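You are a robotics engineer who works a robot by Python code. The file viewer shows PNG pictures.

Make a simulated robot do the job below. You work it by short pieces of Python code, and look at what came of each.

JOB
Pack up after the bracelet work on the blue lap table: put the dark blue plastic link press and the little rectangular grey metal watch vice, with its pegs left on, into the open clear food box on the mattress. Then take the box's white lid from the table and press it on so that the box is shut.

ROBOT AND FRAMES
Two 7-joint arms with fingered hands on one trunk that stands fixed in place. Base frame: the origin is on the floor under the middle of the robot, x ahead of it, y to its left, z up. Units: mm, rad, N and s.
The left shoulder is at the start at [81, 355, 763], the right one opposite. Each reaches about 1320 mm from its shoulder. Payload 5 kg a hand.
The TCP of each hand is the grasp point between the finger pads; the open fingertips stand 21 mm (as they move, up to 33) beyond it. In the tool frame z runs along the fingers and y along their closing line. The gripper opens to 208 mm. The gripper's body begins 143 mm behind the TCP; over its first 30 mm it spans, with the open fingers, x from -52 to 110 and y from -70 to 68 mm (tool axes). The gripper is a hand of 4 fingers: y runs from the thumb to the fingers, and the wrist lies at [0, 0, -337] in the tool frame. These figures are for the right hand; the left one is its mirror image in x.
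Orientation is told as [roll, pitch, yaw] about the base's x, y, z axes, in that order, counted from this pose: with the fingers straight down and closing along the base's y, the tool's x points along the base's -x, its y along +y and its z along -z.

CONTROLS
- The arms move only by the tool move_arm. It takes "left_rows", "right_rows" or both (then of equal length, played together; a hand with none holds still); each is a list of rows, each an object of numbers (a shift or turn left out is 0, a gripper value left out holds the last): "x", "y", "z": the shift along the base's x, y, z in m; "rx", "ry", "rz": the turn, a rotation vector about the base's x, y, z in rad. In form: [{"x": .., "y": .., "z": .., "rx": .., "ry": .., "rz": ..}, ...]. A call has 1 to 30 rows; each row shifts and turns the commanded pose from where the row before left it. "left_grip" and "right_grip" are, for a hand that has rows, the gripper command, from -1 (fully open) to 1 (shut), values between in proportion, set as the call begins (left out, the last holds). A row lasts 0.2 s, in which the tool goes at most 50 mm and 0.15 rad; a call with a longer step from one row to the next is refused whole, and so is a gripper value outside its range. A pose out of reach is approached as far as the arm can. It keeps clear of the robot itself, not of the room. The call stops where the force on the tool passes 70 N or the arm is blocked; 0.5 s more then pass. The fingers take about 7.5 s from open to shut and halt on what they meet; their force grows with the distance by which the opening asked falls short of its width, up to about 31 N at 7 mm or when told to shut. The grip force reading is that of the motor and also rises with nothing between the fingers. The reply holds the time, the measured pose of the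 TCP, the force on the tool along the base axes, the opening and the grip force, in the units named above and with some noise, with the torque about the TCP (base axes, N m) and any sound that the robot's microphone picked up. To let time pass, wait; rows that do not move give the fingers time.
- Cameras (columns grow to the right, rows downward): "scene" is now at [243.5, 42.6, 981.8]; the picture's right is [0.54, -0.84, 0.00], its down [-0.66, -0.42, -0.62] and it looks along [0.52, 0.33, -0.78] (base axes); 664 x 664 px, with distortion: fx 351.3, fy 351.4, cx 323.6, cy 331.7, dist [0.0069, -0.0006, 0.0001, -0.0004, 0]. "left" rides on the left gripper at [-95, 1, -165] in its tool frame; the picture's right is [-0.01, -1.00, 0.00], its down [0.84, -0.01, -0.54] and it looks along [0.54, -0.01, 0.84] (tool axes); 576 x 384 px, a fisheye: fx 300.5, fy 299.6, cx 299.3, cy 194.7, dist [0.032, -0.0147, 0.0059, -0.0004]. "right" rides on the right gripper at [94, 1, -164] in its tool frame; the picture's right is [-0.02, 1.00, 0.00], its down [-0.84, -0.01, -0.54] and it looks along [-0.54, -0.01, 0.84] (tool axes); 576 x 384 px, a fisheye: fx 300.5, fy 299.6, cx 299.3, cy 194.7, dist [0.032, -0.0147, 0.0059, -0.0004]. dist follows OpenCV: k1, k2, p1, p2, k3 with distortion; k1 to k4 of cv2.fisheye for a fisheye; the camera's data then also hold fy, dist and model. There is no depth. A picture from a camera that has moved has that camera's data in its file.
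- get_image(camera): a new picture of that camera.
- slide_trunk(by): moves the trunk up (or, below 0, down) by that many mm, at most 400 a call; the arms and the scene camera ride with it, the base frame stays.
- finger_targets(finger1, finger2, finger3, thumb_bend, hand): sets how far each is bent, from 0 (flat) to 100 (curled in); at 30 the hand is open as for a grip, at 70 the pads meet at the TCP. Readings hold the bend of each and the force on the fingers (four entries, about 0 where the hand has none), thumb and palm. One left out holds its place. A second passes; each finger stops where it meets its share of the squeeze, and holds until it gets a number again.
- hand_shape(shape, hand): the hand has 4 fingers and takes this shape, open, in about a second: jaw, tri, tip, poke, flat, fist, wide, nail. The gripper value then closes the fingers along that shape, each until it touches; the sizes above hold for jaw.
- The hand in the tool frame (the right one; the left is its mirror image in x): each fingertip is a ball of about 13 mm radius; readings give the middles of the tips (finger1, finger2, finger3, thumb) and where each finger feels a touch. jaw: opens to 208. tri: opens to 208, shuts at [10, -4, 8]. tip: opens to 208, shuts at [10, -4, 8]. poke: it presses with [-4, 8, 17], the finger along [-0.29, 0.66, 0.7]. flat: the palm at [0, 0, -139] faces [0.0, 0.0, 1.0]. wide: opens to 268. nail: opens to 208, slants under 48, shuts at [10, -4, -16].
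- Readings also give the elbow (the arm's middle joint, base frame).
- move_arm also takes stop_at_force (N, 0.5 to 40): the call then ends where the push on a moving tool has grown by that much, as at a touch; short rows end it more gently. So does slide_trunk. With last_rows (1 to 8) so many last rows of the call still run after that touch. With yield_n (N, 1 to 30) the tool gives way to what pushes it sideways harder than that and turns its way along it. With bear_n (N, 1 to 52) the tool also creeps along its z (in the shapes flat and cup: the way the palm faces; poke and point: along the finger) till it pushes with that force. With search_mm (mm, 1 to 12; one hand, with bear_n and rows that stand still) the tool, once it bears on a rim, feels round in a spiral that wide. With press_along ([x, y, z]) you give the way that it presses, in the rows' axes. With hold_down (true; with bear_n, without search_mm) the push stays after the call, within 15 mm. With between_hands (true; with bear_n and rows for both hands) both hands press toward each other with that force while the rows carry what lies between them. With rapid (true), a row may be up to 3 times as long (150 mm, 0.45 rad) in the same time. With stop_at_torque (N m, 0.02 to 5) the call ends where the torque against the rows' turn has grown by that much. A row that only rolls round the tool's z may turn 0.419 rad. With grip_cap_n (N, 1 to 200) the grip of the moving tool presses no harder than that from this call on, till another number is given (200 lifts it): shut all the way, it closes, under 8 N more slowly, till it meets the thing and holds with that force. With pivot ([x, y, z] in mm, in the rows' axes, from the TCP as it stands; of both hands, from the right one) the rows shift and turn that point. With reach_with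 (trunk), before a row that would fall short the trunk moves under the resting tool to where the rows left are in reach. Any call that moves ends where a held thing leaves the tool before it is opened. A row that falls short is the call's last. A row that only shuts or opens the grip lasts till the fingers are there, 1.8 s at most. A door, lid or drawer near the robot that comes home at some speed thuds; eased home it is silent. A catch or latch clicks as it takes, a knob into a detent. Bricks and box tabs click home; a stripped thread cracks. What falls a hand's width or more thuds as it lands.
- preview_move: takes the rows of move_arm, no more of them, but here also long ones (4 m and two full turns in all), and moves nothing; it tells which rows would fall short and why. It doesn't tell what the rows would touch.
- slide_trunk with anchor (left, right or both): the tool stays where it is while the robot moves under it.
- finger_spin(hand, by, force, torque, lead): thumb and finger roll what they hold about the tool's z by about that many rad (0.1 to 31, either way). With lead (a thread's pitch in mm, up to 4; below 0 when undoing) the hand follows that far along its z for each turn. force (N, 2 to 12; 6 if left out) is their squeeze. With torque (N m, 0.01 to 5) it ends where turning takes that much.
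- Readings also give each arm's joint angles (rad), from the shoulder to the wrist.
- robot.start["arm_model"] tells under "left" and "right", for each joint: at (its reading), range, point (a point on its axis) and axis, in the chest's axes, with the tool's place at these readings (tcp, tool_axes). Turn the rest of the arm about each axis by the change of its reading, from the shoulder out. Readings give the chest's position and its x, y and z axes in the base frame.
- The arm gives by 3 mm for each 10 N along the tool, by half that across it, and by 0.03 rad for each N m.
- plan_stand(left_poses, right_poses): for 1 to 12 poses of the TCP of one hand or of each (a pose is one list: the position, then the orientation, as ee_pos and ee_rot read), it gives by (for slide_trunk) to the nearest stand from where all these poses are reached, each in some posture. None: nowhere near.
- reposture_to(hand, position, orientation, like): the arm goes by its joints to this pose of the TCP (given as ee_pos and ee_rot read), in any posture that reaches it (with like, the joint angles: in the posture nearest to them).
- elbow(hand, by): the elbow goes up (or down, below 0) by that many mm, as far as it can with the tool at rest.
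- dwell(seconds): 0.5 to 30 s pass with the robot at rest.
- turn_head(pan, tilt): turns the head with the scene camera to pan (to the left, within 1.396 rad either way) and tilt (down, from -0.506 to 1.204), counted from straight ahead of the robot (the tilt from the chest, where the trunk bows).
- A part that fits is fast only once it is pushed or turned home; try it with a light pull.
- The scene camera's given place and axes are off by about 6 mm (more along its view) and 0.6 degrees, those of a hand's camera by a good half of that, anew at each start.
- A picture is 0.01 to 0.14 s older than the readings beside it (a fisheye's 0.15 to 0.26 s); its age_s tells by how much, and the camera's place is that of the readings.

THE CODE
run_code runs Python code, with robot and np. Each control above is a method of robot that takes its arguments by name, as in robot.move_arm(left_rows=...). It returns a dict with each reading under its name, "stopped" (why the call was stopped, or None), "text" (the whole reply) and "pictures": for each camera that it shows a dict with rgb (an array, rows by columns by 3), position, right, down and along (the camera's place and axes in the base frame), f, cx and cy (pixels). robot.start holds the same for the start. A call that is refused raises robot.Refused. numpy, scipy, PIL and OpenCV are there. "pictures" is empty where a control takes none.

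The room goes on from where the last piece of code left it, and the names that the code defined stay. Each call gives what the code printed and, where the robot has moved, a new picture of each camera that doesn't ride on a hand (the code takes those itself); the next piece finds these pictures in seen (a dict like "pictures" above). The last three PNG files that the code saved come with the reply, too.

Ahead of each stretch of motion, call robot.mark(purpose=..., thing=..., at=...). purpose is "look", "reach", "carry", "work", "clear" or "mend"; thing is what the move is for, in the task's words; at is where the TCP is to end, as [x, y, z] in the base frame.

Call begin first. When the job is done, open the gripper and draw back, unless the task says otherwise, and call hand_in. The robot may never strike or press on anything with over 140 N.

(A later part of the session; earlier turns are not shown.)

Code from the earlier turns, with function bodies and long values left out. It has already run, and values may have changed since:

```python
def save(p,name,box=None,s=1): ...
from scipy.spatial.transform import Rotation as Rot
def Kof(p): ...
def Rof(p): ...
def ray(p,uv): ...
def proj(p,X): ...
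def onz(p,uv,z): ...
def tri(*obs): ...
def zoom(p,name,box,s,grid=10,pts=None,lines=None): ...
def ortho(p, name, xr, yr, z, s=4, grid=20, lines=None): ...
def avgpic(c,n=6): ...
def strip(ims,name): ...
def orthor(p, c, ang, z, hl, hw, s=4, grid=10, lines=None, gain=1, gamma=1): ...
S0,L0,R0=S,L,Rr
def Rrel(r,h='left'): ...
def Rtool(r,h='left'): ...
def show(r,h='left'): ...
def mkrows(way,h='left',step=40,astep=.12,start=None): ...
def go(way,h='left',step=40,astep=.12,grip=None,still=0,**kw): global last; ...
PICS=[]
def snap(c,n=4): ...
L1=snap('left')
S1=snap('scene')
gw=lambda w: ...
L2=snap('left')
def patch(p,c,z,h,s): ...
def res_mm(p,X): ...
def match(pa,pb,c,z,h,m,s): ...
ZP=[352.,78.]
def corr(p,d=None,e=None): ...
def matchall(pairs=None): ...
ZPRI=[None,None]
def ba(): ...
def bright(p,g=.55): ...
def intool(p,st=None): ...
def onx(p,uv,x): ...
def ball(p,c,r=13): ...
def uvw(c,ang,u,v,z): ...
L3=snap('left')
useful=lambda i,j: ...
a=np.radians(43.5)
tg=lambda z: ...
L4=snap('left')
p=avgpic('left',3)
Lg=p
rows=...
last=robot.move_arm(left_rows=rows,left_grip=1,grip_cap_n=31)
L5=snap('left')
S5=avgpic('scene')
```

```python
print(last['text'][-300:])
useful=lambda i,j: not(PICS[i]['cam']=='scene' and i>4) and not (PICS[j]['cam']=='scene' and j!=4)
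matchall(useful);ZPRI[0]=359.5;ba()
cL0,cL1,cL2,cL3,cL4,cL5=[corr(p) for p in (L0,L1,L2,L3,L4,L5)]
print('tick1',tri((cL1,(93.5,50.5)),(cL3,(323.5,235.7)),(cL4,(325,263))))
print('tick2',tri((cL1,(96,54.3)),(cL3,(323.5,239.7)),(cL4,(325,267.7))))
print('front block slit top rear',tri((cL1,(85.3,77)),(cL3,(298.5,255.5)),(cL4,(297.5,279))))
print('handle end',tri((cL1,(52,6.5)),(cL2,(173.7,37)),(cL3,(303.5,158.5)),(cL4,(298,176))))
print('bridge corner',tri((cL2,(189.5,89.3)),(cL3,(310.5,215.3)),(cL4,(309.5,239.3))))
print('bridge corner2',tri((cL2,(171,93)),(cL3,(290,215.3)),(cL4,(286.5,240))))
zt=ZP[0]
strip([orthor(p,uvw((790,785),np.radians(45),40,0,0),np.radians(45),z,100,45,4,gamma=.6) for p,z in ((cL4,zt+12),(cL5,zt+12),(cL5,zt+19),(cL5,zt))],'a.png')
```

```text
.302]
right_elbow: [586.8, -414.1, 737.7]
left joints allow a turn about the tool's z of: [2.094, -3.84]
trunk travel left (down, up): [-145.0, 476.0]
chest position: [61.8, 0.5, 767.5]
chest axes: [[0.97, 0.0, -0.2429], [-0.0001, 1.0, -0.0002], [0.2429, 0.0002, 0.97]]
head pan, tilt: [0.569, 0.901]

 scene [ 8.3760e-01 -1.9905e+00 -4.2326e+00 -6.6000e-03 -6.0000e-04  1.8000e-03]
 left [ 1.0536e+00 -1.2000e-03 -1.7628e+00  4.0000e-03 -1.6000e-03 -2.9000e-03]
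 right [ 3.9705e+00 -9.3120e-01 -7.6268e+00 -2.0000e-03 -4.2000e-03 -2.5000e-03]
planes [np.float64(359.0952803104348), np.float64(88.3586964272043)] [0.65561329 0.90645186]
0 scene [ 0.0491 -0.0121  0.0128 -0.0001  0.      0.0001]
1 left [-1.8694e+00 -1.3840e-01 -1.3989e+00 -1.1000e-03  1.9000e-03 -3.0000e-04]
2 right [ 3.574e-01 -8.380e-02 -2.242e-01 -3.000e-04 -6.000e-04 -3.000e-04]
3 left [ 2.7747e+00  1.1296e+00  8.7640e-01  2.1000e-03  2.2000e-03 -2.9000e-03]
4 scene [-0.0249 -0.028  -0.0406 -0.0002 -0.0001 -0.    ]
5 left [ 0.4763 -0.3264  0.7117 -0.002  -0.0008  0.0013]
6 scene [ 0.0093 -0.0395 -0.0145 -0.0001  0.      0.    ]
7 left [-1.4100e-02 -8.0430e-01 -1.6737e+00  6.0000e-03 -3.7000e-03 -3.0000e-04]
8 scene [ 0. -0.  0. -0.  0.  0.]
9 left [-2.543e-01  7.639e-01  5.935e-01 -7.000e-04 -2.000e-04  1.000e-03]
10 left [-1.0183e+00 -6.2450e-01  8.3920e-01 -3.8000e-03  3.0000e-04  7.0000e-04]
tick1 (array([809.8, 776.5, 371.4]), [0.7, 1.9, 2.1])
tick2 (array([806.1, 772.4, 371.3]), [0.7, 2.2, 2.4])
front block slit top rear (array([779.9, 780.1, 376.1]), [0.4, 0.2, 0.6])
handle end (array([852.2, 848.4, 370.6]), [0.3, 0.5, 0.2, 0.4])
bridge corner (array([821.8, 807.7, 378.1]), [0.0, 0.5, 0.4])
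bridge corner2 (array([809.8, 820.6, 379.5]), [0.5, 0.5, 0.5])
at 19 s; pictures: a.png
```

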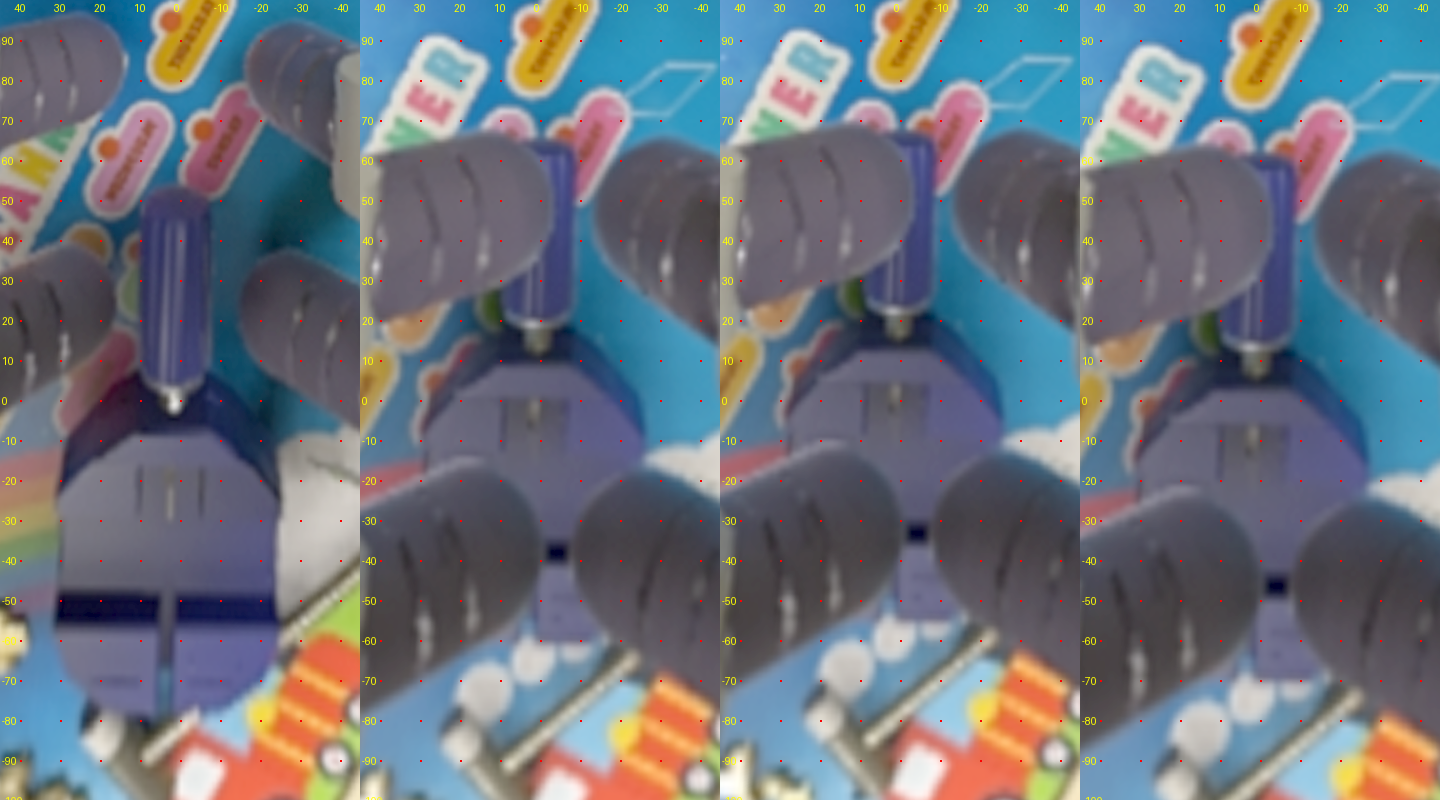

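```python
a=np.radians(43.5)
tg=lambda z:uvw((790,785),np.radians(45),61,0.3,z)
robot.mark(purpose='mend',thing='dark blue plastic link press',at=tg(384).tolist())
go([(tg(412),(0,0,a))],step=7,grip=gw(70))
L6=snap('left');zoom(bright(L6,.7),'b.png',(180,80,420,300),5,20)
```

```text
stopped None t 20.9
  ee_pos [832.6, 829.2, 412.2]
  ee_rot [0.0, -0.004, 0.757]
  contact_force [0.6, 0.1, 0.0]
  moment [0.01, -0.03, 0.0]
  gripper_width 69.5
  gripper_force 0.2
  bend [57.0, 57.0, 56.0, 57.0]
  finger forces [0.0, 0.1, 0.0, 0.0, 0.1, 0.0]
  fingertips [[-28.4, 47.7, 7.9], [29.2, 48.4, 7.9], [28.6, -48.2, 9.2], [-28.9, -48.1, 9.5]]
  joint angles [1.639, 1.049, -1.283, 1.042, -1.717, 1.637, -0.84]
  elbow [361.4, 778.0, 721.0]
  left joints allow a turn about the tool's z of: [2.094, -3.84]
  trunk travel left (down, up): [-145.0, 476.0]
  chest position: [61.8, 0.5, 767.4]
at 21 s; pictures: scene, b.png
```

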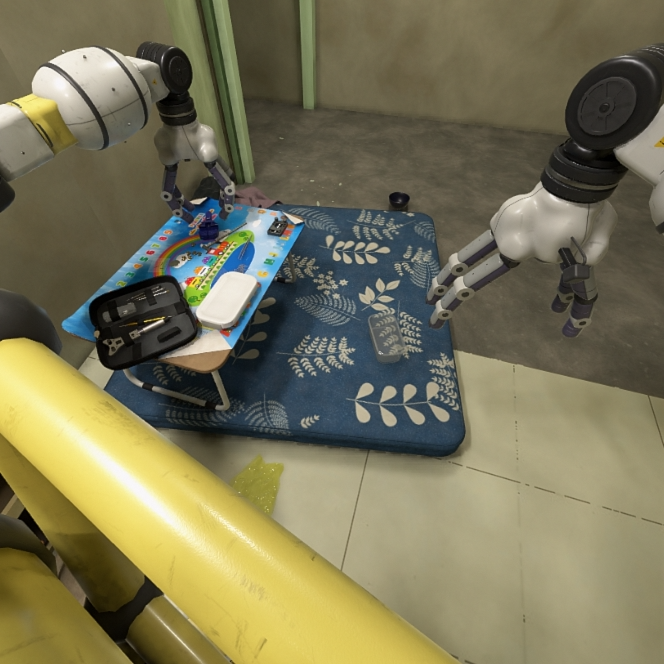

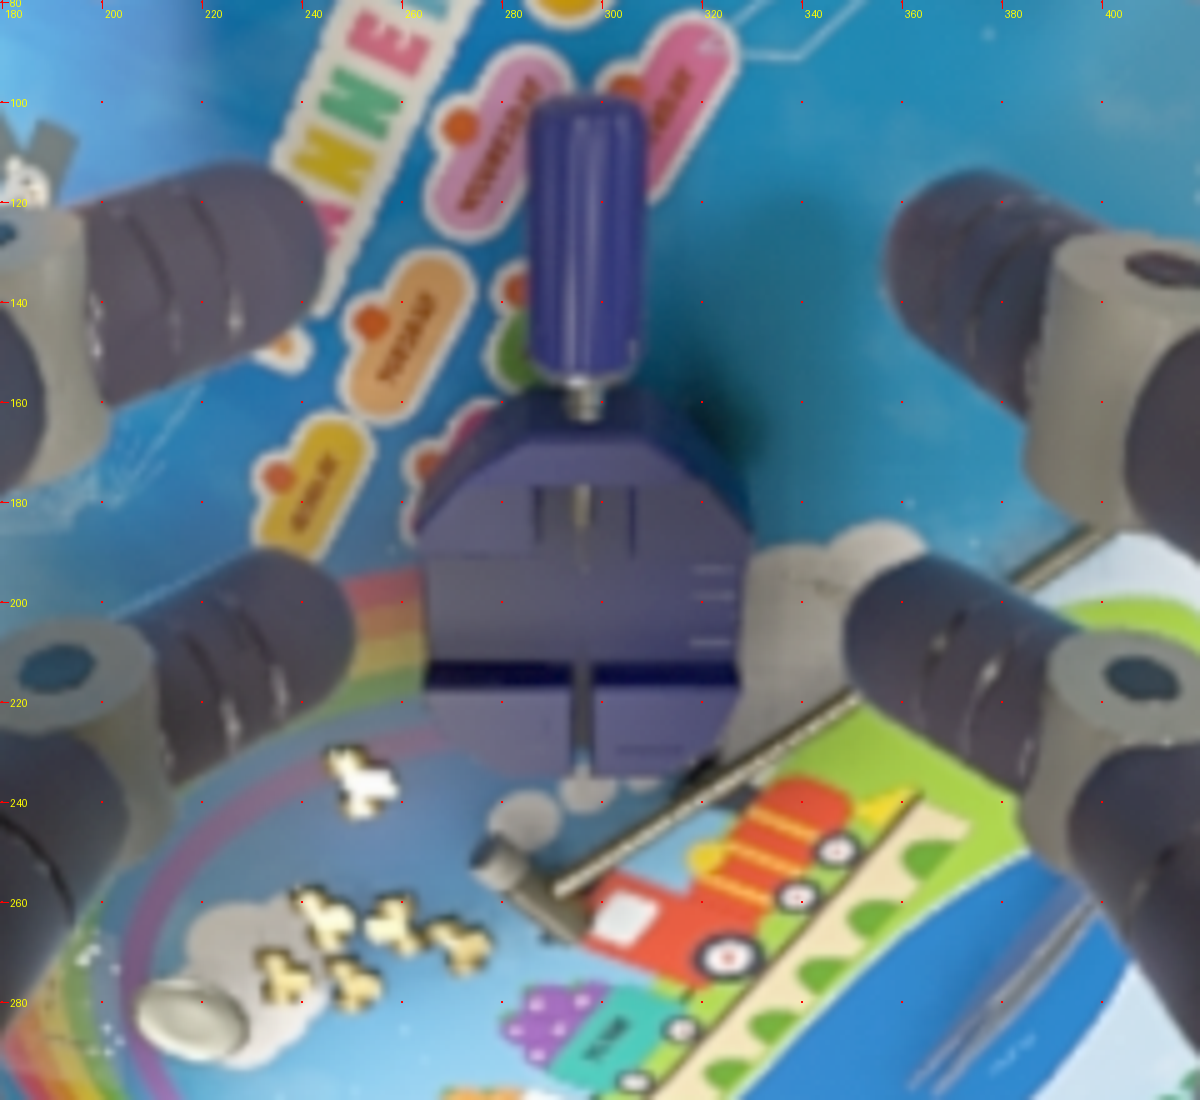

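```python
t6=intool(corr(L6))
for n,uv,h in [('blkL',(263.5,191),17),('blkR',(329,191.5),17),('handle end',(297.5,102),11.5),('nose',(296,235),17)]: print(n,onz(t6,uv,412.2-359.5-h).round(1))
bl=onz(t6,(263.5,191),35.7);br=onz(t6,(329,191.5),35.7);m=(bl+br)/2
dx=float(np.clip(m[0]-29.5,-3,3))
tgt=np.array(last['left_ee_pos'])+Rtool(last)@np.array([dx,2.1,0]);tgt[2]=388;print(dx,tgt)
rows=mkrows([(tgt,(0,0,.76))],step=5)+[dict(z=-.0012)]*5
last=robot.move_arm(left_rows=rows,stop_at_force=2.5);show(last)
```

```text
blkL [31.2 26.5 35.7]
blkR [ 31.1 -26.1  35.7]
handle end [-40.3  -0.1  41.2]
nose [77.2  0.1 35.7]
1.6564516232972295 [829.95377369 829.58894012 388.        ]
stopped stopped in row 10 (left hand): the force on the tool changed by as much as was asked; the commanded pose now lies on the row's line, as far along as the tool got t 23.7
  ee_pos [830.7, 828.1, 384.2]
  ee_rot [0.002, 0.005, 0.757]
  contact_force [0.1, 0.0, 0.1]
  moment [0.02, 0.0, 0.01]
  gripper_width 69.6
  gripper_force 0.0
  bend [57.0, 57.0, 56.0, 57.0]
  finger forces [0.3, 0.1, 0.0, 0.0, 0.0, 0.0]
  fingertips [[-28.4, 47.7, 7.9], [29.2, 48.4, 7.9], [28.6, -47.8, 8.2], [-28.9, -48.1, 9.5]]
  joint angles [1.602, 1.044, -1.285, 1.03, -1.712, 1.606, -0.846]
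  elbow [365.0, 778.7, 713.5]
  left joints allow a turn about the tool's z of: [2.094, -3.84]
  trunk travel left (down, up): [-145.0, 476.0]
  chest position: [61.7, 0.4, 767.4]
  stopped in row 10 (left hand): the force on the tool changed by as much as was asked; the commanded pose now lies on the row's line, as far along as the tool got
at 24 s; pictures: scene
```

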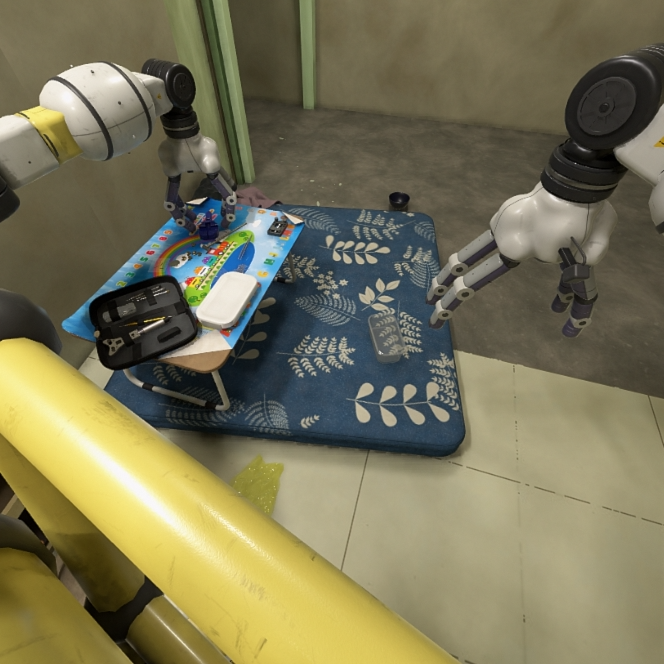

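```python
last=robot.move_arm(left_rows=[{}]*2,left_grip=1,grip_cap_n=22);show(last)
p=avgpic('left',3);zoom(bright(p,.7),'b.png',(180,80,420,300),5,20)
```

```text
stopped None t 26.2
  ee_pos [830.6, 828.2, 383.9]
  ee_rot [0.002, 0.005, 0.757]
  contact_force [0.5, 0.4, -0.3]
  moment [-0.02, -0.02, 0.01]
  gripper_width 27.8
  gripper_force 21.6
  bend [68.0, 61.0, 60.0, 67.0]
  finger forces [18.2, 18.4, 17.7, 0.1, 18.8, 0.0]
  fingertips [[-29.0, 19.9, 7.3], [28.6, 37.8, 8.1], [29.0, -37.3, 8.6], [-28.4, -17.3, 7.0]]
  joint angles [1.602, 1.044, -1.285, 1.03, -1.712, 1.606, -0.846]
  elbow [365.0, 778.7, 713.5]
  left_mean force: [-0.03, 0.02, 0.16]
  left_touch: [[-29.4, 9.8, 8.2], [28.9, 26.3, 7.6], [30.4, -28.2, 6.5], [-29.3, -8.6, 8.4]]
  right_mean force: [0.03, -0.02, 0.09]
  left joints allow a turn about the tool's z of: [2.094, -3.84]
  trunk travel left (down, up): [-145.0, 476.0]
  chest position: [61.7, 0.4, 767.4]
at 26 s; pictures: scene, b.png
```

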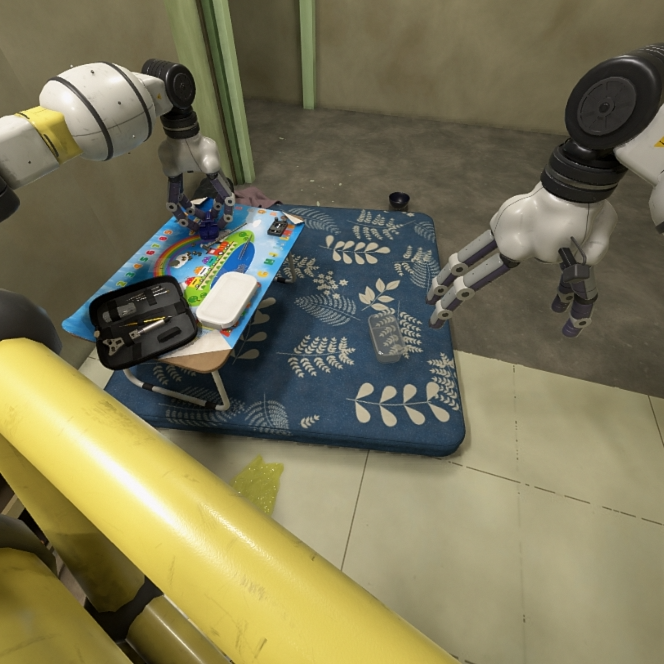

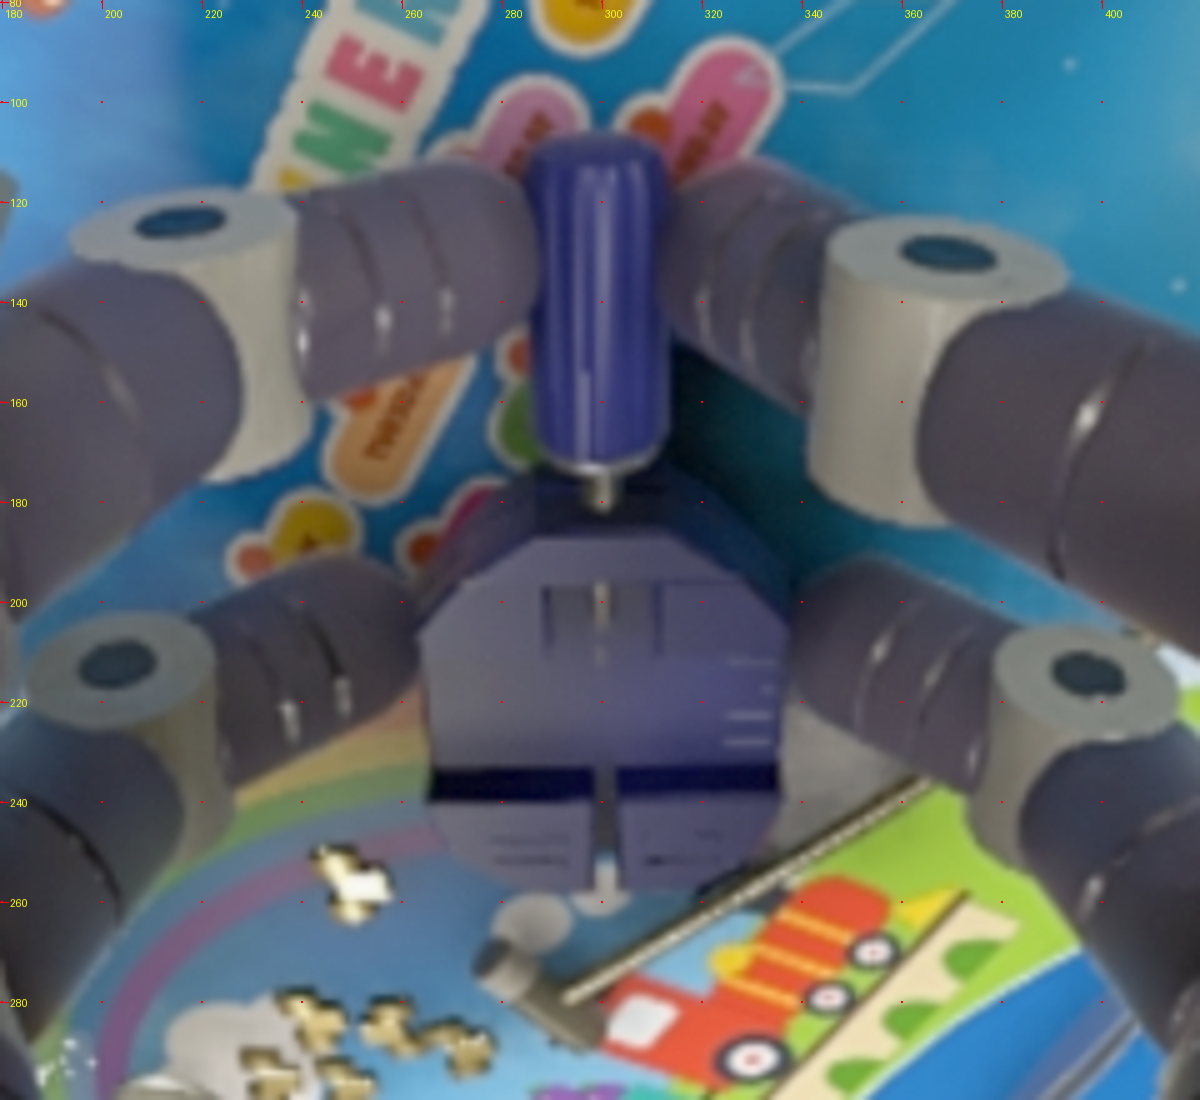

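```python
robot.mark(purpose='carry',thing='dark blue plastic link press',at=[925,250,170])
rows=[dict(z=.004),dict(z=.007),dict(z=.01),dict(z=.012),dict(z=.012,y=-.004),dict(z=.01,y=-.01)]
last=robot.move_arm(left_rows=rows);show(last)
p=avgpic('left',3);zoom(bright(p,.7),'b.png',(180,80,420,300),5,20)
```

```text
stopped None t 27.9
  ee_pos [829.7, 815.0, 438.6]
  ee_rot [0.003, 0.003, 0.755]
  contact_force [0.3, 0.4, -0.1]
  moment [-0.04, -0.01, -0.03]
  gripper_width 27.8
  gripper_force 22.1
  bend [68.0, 61.0, 60.0, 67.0]
  finger forces [18.2, 18.5, 17.8, 0.0, 18.9, 0.0]
  fingertips [[-29.0, 19.9, 7.3], [28.6, 37.8, 8.1], [29.0, -37.3, 8.6], [-28.4, -17.3, 7.0]]
  joint angles [1.663, 1.049, -1.269, 1.072, -1.721, 1.686, -0.812]
  elbow [365.2, 782.2, 730.0]
  left_touch: [[-30.0, 10.2, 7.7], [28.6, 27.0, 7.8], [29.5, -29.1, 7.7], [-28.4, -7.3, 7.5]]
  left joints allow a turn about the tool's z of: [2.094, -3.84]
  trunk travel left (down, up): [-145.0, 476.0]
  chest position: [61.8, 0.5, 767.4]
at 28 s; pictures: scene, b.png
```

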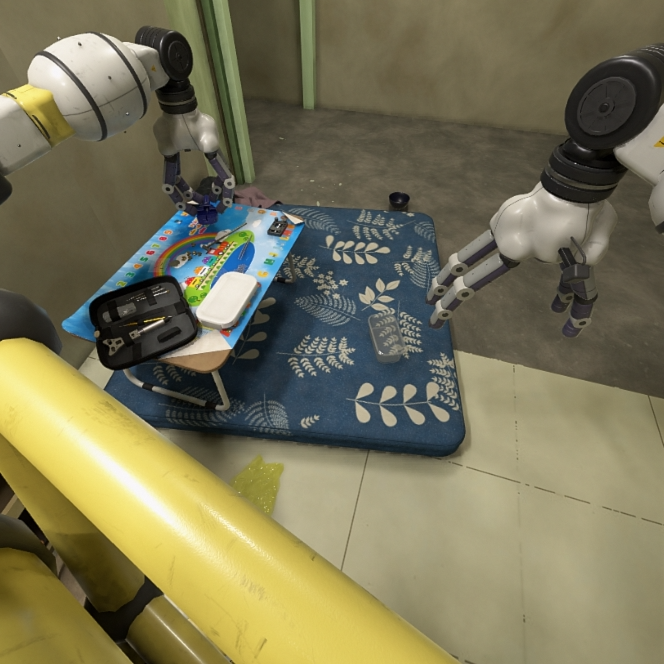

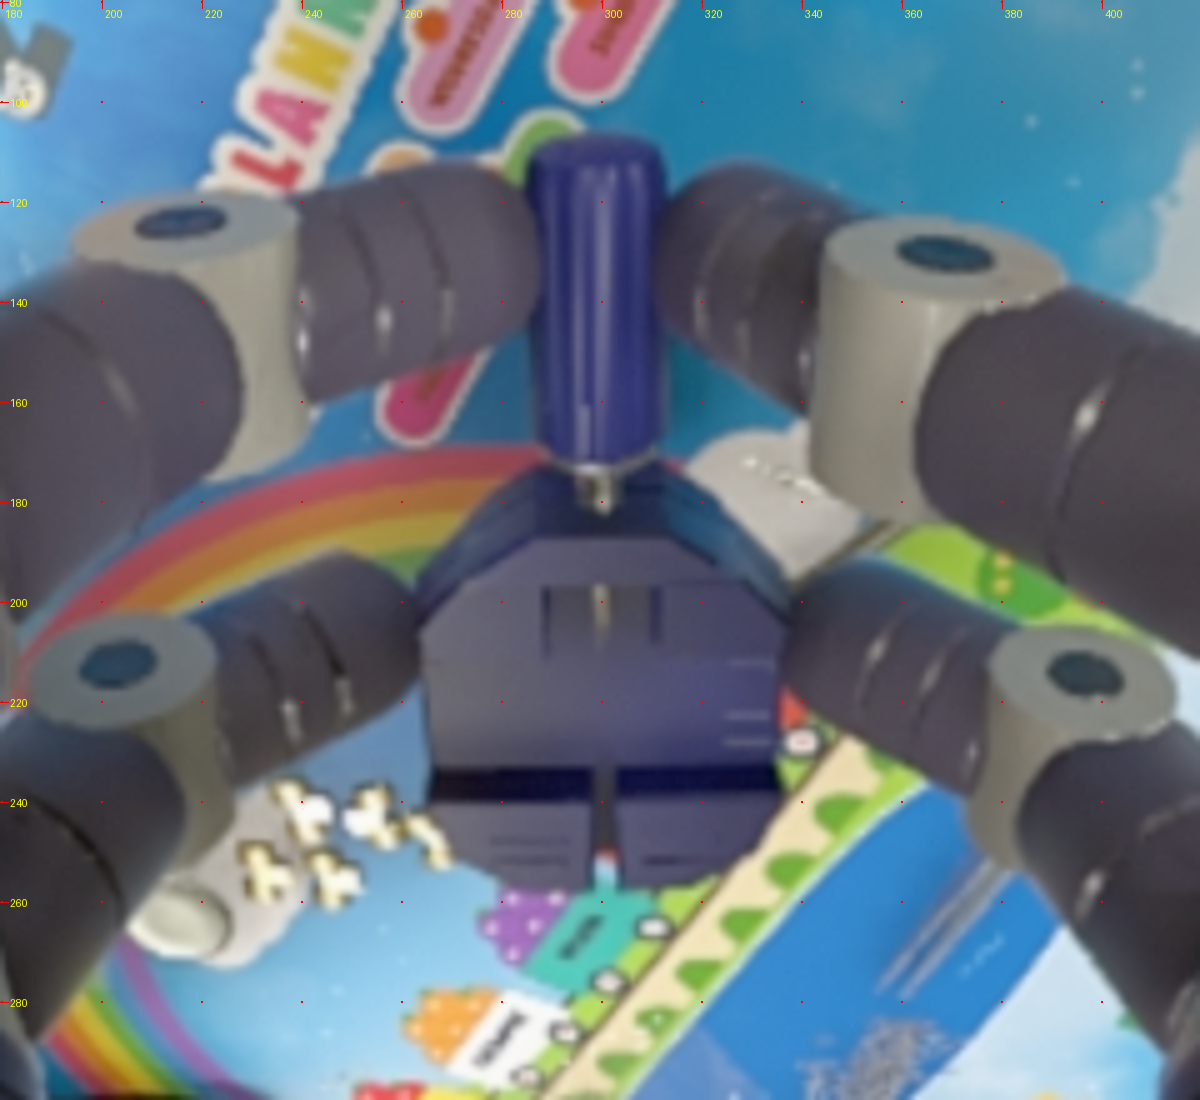

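```python
Lheld=p;Lheld['cam']='left';Lheld['state']=last
from scipy.interpolate import CubicSpline
from scipy.spatial.transform import Slerp
def curve(pts,e,n=None,h='left',vmax=42,rot_end=1.):
    p0=np.array(last[h+'_ee_pos'],float);Pn=np.array([p0]+[np.array(q,float) for q in pts])
    s=np.r_[0,np.cumsum(np.linalg.norm(np.diff(Pn,axis=0),axis=1))]
    from scipy.interpolate import PchipInterpolator
    cs=PchipInterpolator(s,Pn)
    Ra=Rrel(last,h);Rb=e if isinstance(e,Rot) else Rot.from_euler('xyz',e);rv=(Rb*Ra.inv()).as_rotvec()
    if n is None:n=int(np.ceil(max(s[-1]/vmax,np.linalg.norm(rv)/.125/rot_end)))+2
    w=np.ones(n);w[0]=w[-1]=.35;w[1]=w[-2]=.7
    f=np.r_[0,np.cumsum(w)]/w.sum();Q=cs(f*s[-1]);fr=np.clip(f/rot_end,0,1)
    return [dict(zip(['x','y','z','rx','ry','rz'],map(float,np.r_[(Q[i+1]-Q[i])/1000,rv*(fr[i+1]-fr[i])]))) for i in range(n)]
rows=curve([(850,670,450),(880,470,440),(905,320,360),(925,250,250)],(0,0,np.radians(40)),vmax=38)
print(len(rows),robot.preview_move(left_rows=rows)['text'])
last=robot.move_arm(left_rows=rows);show(last)
L7=snap('left');S7=snap('scene');R7=snap('right')
save(L7,'a.png',None,2);zoom(R7,'b.png',(300,120,480,320),5,20)
```

```text
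20 every row is in reach
left fingertips at the last pose, as now bent (base frame): [[935.0, 284.0, 243.0], [879.0, 260.0, 242.0], [928.0, 202.0, 242.0], [959.0, 256.0, 243.0]]
stopped None t 32.3
  ee_pos [925.2, 248.8, 250.1]
  ee_rot [-0.002, 0.005, 0.701]
  contact_force [-1.0, -0.3, -0.4]
  moment [0.12, -0.12, -0.01]
  gripper_width 27.9
  gripper_force 21.3
  bend [68.0, 61.0, 61.0, 67.0]
  finger forces [18.2, 19.5, 19.6, 0.0, 18.4, 0.0]
  fingertips [[-29.0, 19.9, 7.3], [28.6, 37.8, 8.1], [29.0, -38.5, 6.5], [-28.4, -17.3, 7.0]]
  joint angles [1.515, 0.408, -1.382, 1.121, -1.841, 1.51, -0.176]
  elbow [542.5, 526.8, 628.8]
  left_touch: [[-29.8, 9.5, 8.4], [28.8, 27.9, 5.8], [29.6, -27.2, 7.4], [-29.4, -8.8, 7.5]]
  left joints allow a turn about the tool's z of: [2.793, -3.491]
  trunk travel left (down, up): [-145.0, 476.0]
  chest position: [61.5, 0.4, 767.9]
at 32 s; pictures: scene, a.png, b.png
```

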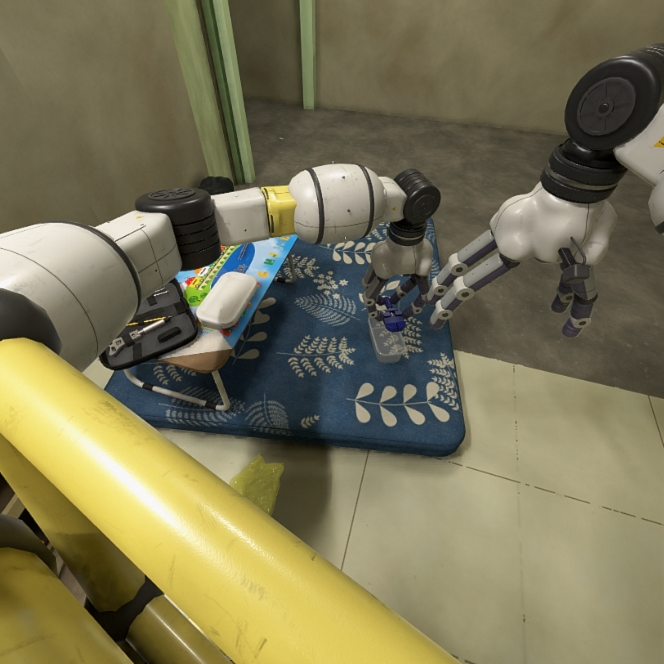

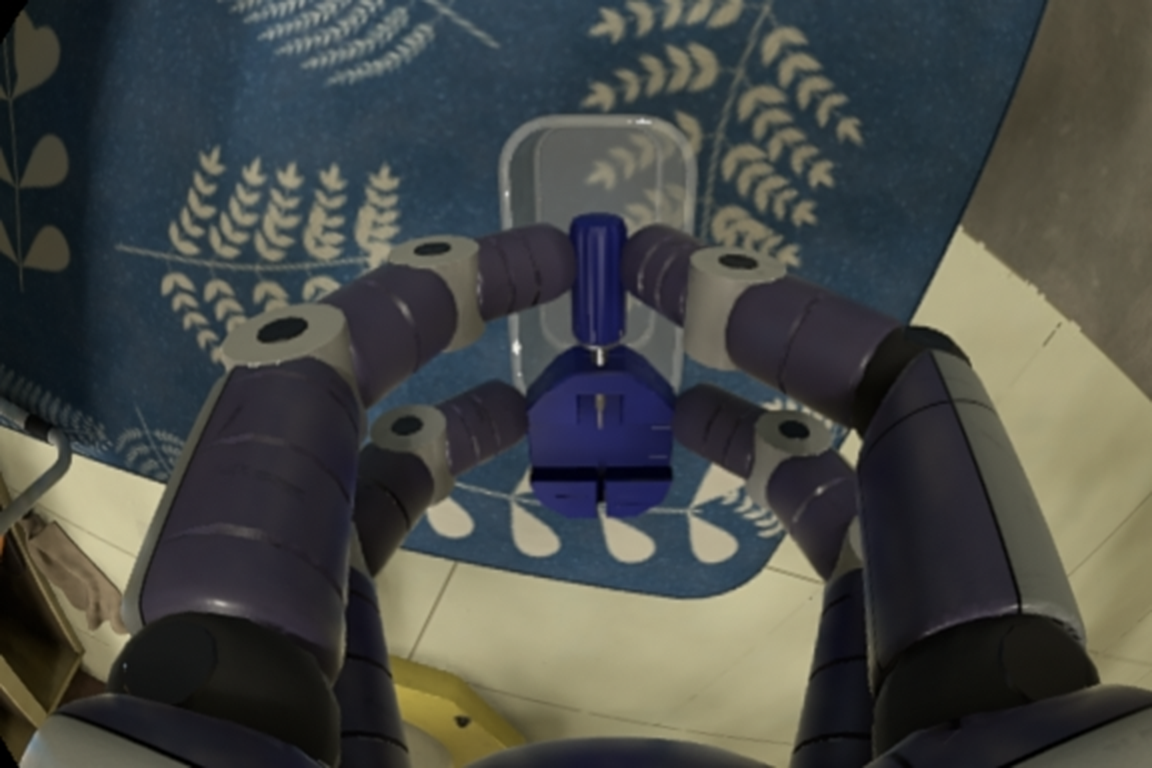

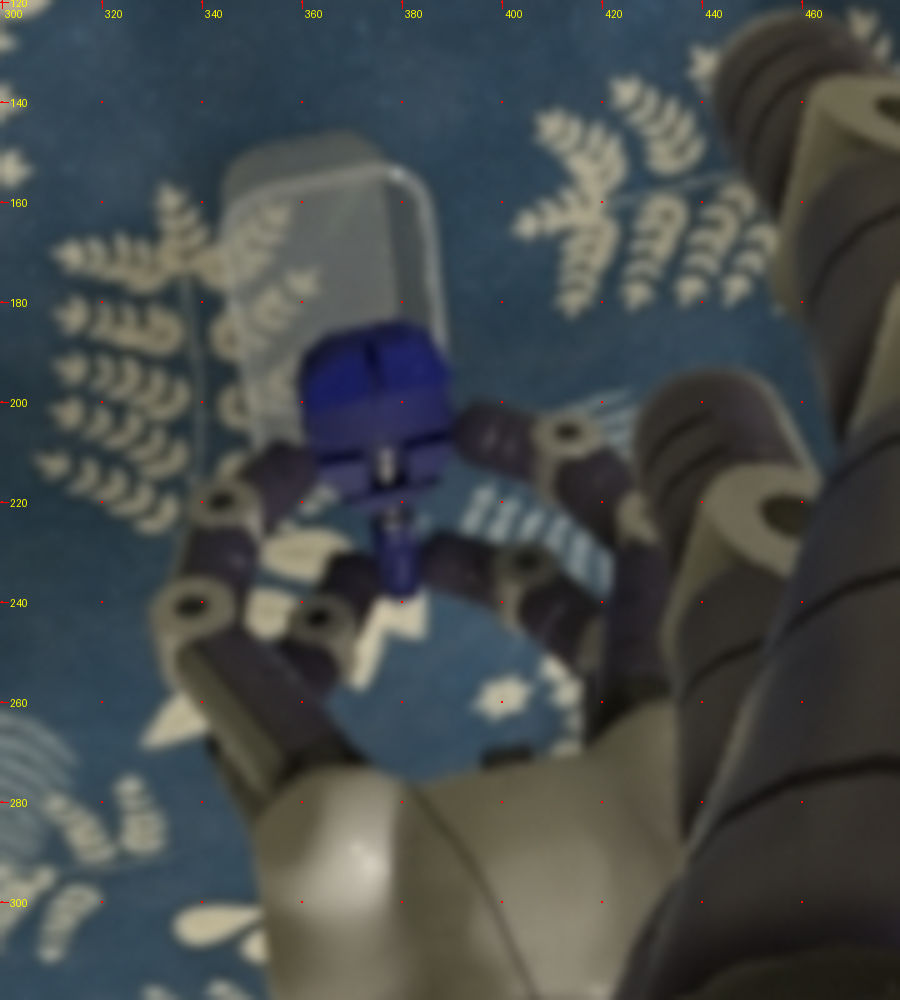

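```python
useful=lambda i,j: PICS[i]['cam']=='left' and (PICS[j]['cam']=='left' or j in(2,4))
matchall(useful);ba()
def rrect(b,n=10,off=0,z=None):
    cx,cy,ang,zz,hl,hw,r=b;hl+=off;hw+=off;r+=off;pts=[];nr=[]
    for k,(su,sv) in enumerate([(1,1),(-1,1),(-1,-1),(1,-1)]):
        c=np.array([su*(hl-r),sv*(hw-r)])
        for t in np.linspace(0,np.pi/2,n,endpoint=False):
            d=np.array([np.cos(t+k*np.pi/2),np.sin(t+k*np.pi/2)]);pts.append(c+r*d);nr.append(d)
        su2,sv2=[(-1,1),(-1,-1),(1,-1),(1,1)][k];c2=np.array([su2*(hl-r),sv2*(hw-r)]);d=np.array([np.cos((k+1)*np.pi/2),np.sin((k+1)*np.pi/2)])
        for t in np.linspace(0,1,3*n if k%2==0 else int(1.5*n),endpoint=False):pts.append(c+(c2-c)*t+r*d);nr.append(d)
    Rz=np.array([[np.cos(ang),-np.sin(ang)],[np.sin(ang),np.cos(ang)]])
    pts=np.array(pts)@Rz.T+[cx,cy];nr=np.array(nr)@Rz.T
    return np.c_[pts,np.full(len(pts),zz if z is None else z)],np.c_[nr,np.zeros(len(nr))]
cL7=corr(L7);cL0=corr(L0);cL1=corr(L1);cS=corr(S1);cR=corr(R0)
strip([orthor(p,(912,238),np.radians(40),z,100,55,3) for p,z in ((cS,147),(cR,147),(cL0,147),(cL1,147),(cL7,147))],'a.png')
strip([orthor(p,(912,238),np.radians(40),z,100,60,5) for p,z in ((cL7,147),(cL7,ZP[1]+2))],'b.png')
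```

```text
scene [ 2.1862e+00 -2.0310e+00 -7.1788e+00 -6.8000e-03 -1.3000e-03  1.4000e-03]
 left [ 2.2994e+00 -1.2136e+00 -4.3263e+00  3.9000e-03 -1.8000e-03 -2.0000e-03]
 right [ 1.4261e+00 -3.9210e-01 -8.9518e+00 -2.0000e-03 -3.1000e-03 -2.8000e-03]
planes [np.float64(358.9716071869663), np.float64(86.96870125335116)] [0.65397201 0.78184618]
0 scene [ 0.0597 -0.0105 -0.0294 -0.0001  0.      0.0001]
1 left [-1.7398e+00 -1.5970e-01 -1.0043e+00 -1.2000e-03  2.3000e-03 -1.4000e-03]
2 right [ 0.1283 -0.0353 -0.2631 -0.0003 -0.0004 -0.0004]
3 left [ 2.9367e+00  1.3417e+00  1.4031e+00  1.7000e-03  2.6000e-03 -4.1000e-03]
4 scene [ 0.0096 -0.0242  0.0101 -0.0002 -0.0001 -0.0001]
5 left [ 6.2320e-01 -3.1330e-01  1.2393e+00 -2.3000e-03 -8.0000e-04  2.0000e-04]
6 scene [ 0.0182 -0.0466 -0.0525 -0.0001 -0.      0.    ]
7 left [-1.6460e-01 -1.2133e+00 -1.0463e+00  6.0000e-03 -3.9000e-03 -1.1000e-03]
8 scene [-0.  0. -0. -0. -0.  0.]
9 left [-4.3000e-01  3.4040e-01  1.3351e+00 -8.0000e-04 -4.0000e-04  3.0000e-04]
10 left [-1.2128e+00 -8.3600e-01  1.3674e+00 -3.9000e-03  1.0000e-04 -2.0000e-04]
11 left [ 5.2130e-01  5.6890e-01 -2.6753e+00 -9.0000e-04  4.0000e-04 -4.0000e-04]
12 left [-3.271e-01  1.619e-01 -7.461e-01  2.000e-03 -4.000e-04  6.400e-03]
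13 scene [-0. -0. -0. -0.  0. -0.]
14 right [-0. -0.  0. -0.  0.  0.]
at 32 s; pictures: a.png, b.png
```

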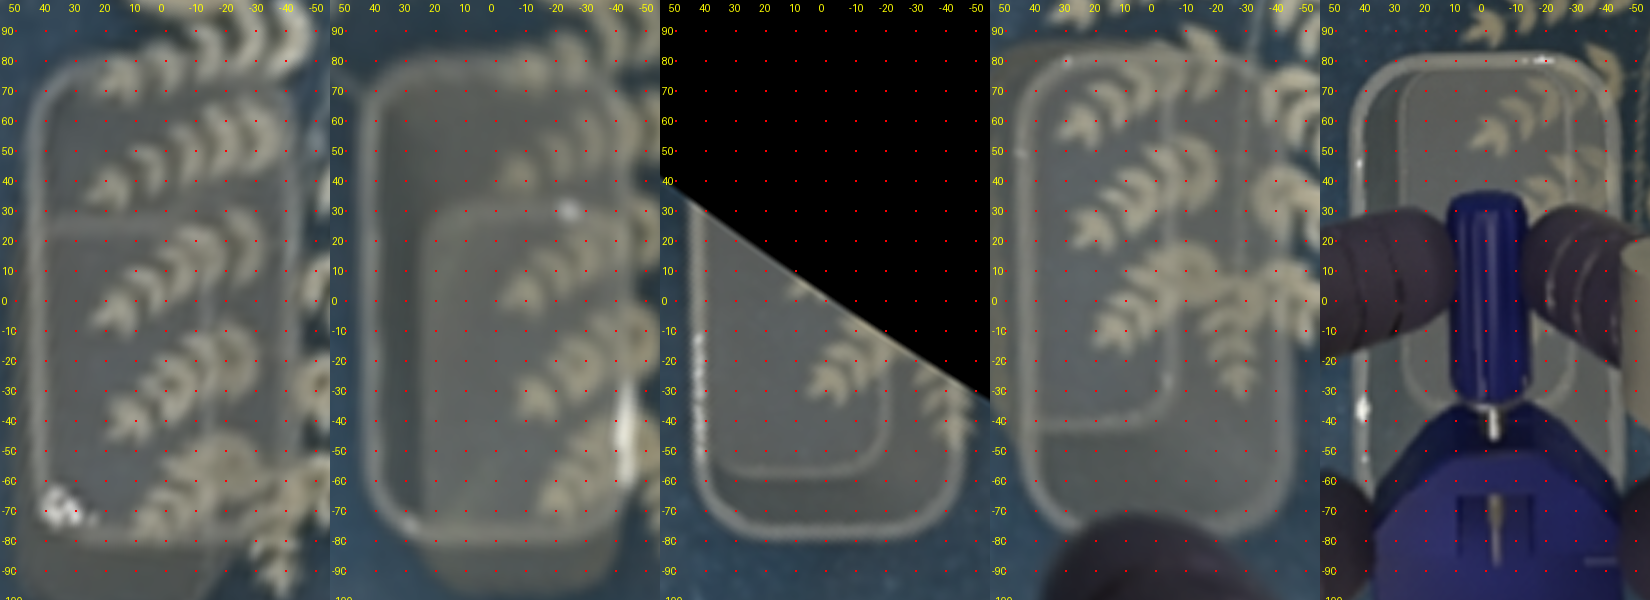

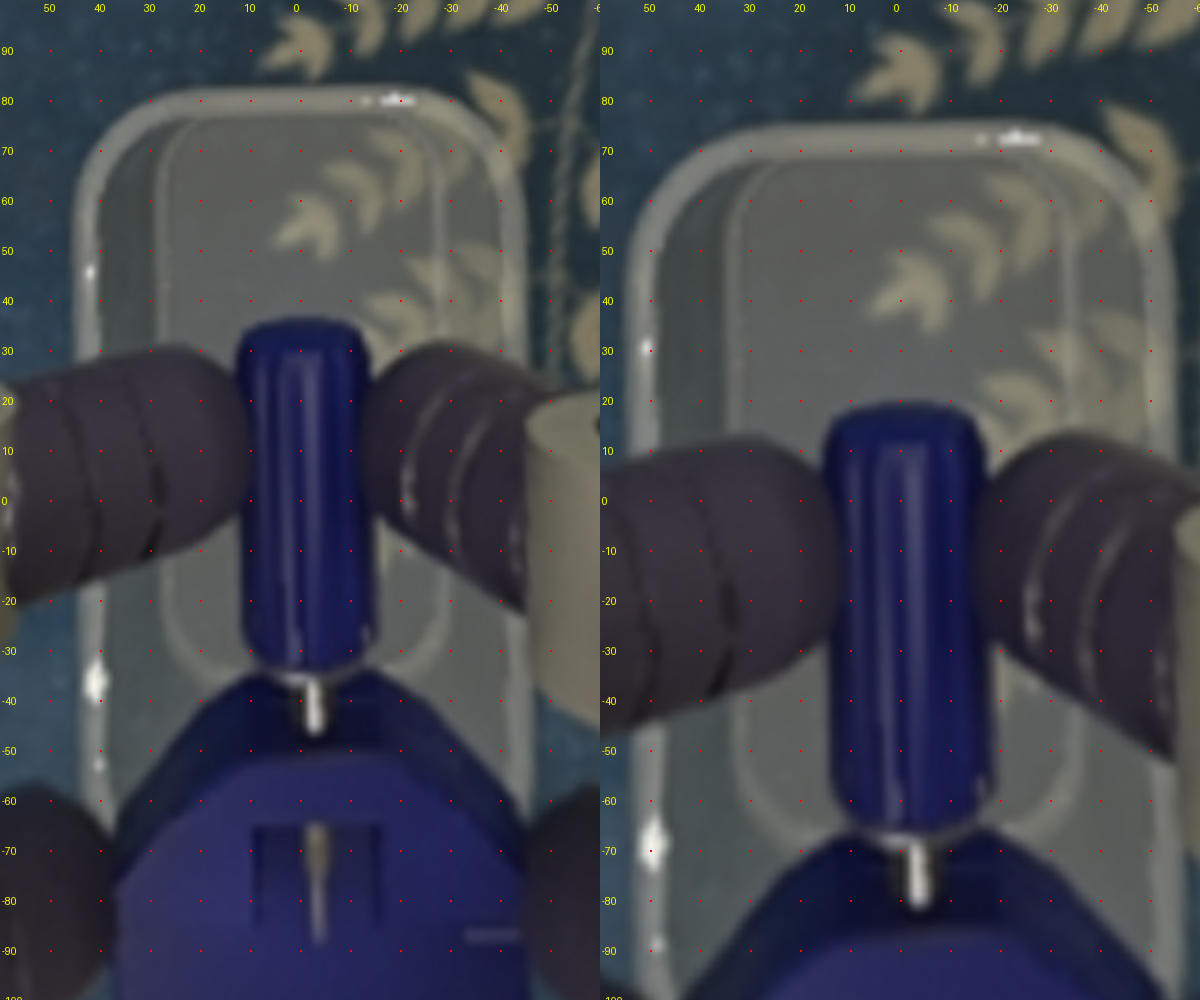

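```python
BC=uvw((912,238),np.radians(40),1,-.6,147.5);BA=np.radians(40.4);print(BC)
tg=lambda z:uvw(BC,BA,6,.5,z)
robot.mark(purpose='carry',thing='dark blue plastic link press',at=tg(171).tolist())
rows=mkrows([(tg(190),(0,0,BA))],step=20)+[dict(z=-.008),dict(z=-.005),dict(z=-.003),dict(z=-.002)]
last=robot.move_arm(left_rows=rows);show(last)
L8=snap('left');R8=avgpic('right')
save(L8,'a.png',(150,30,450,330),4);zoom(R8,'b.png',(300,120,480,320),5,20)
```

```text
[913.15171701 238.18316094 147.5       ]
stopped None t 34.1
  ee_pos [917.1, 243.5, 172.2]
  ee_rot [-0.003, -0.003, 0.707]
  contact_force [-0.5, 0.0, -0.1]
  moment [0.04, -0.03, -0.03]
  gripper_width 28.0
  gripper_force 22.4
  bend [68.0, 61.0, 61.0, 67.0]
  finger forces [18.3, 19.8, 20.0, 0.0, 18.4, 0.0]
  fingertips [[-29.0, 19.9, 7.3], [28.6, 37.8, 8.1], [29.0, -38.5, 6.5], [-28.4, -17.3, 7.0]]
  joint angles [1.442, 0.382, -1.412, 1.077, -1.887, 1.417, -0.173]
  elbow [538.1, 511.9, 589.3]
  left_touch: [[-30.5, 10.3, 8.3], [29.1, 28.5, 8.2], [30.2, -27.7, 7.0], [-28.6, -7.7, 8.5]]
  left joints allow a turn about the tool's z of: [2.793, -3.316]
  trunk travel left (down, up): [-145.0, 476.0]
  chest position: [61.6, 0.4, 767.8]
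at 34 s; pictures: scene, a.png, b.png
```

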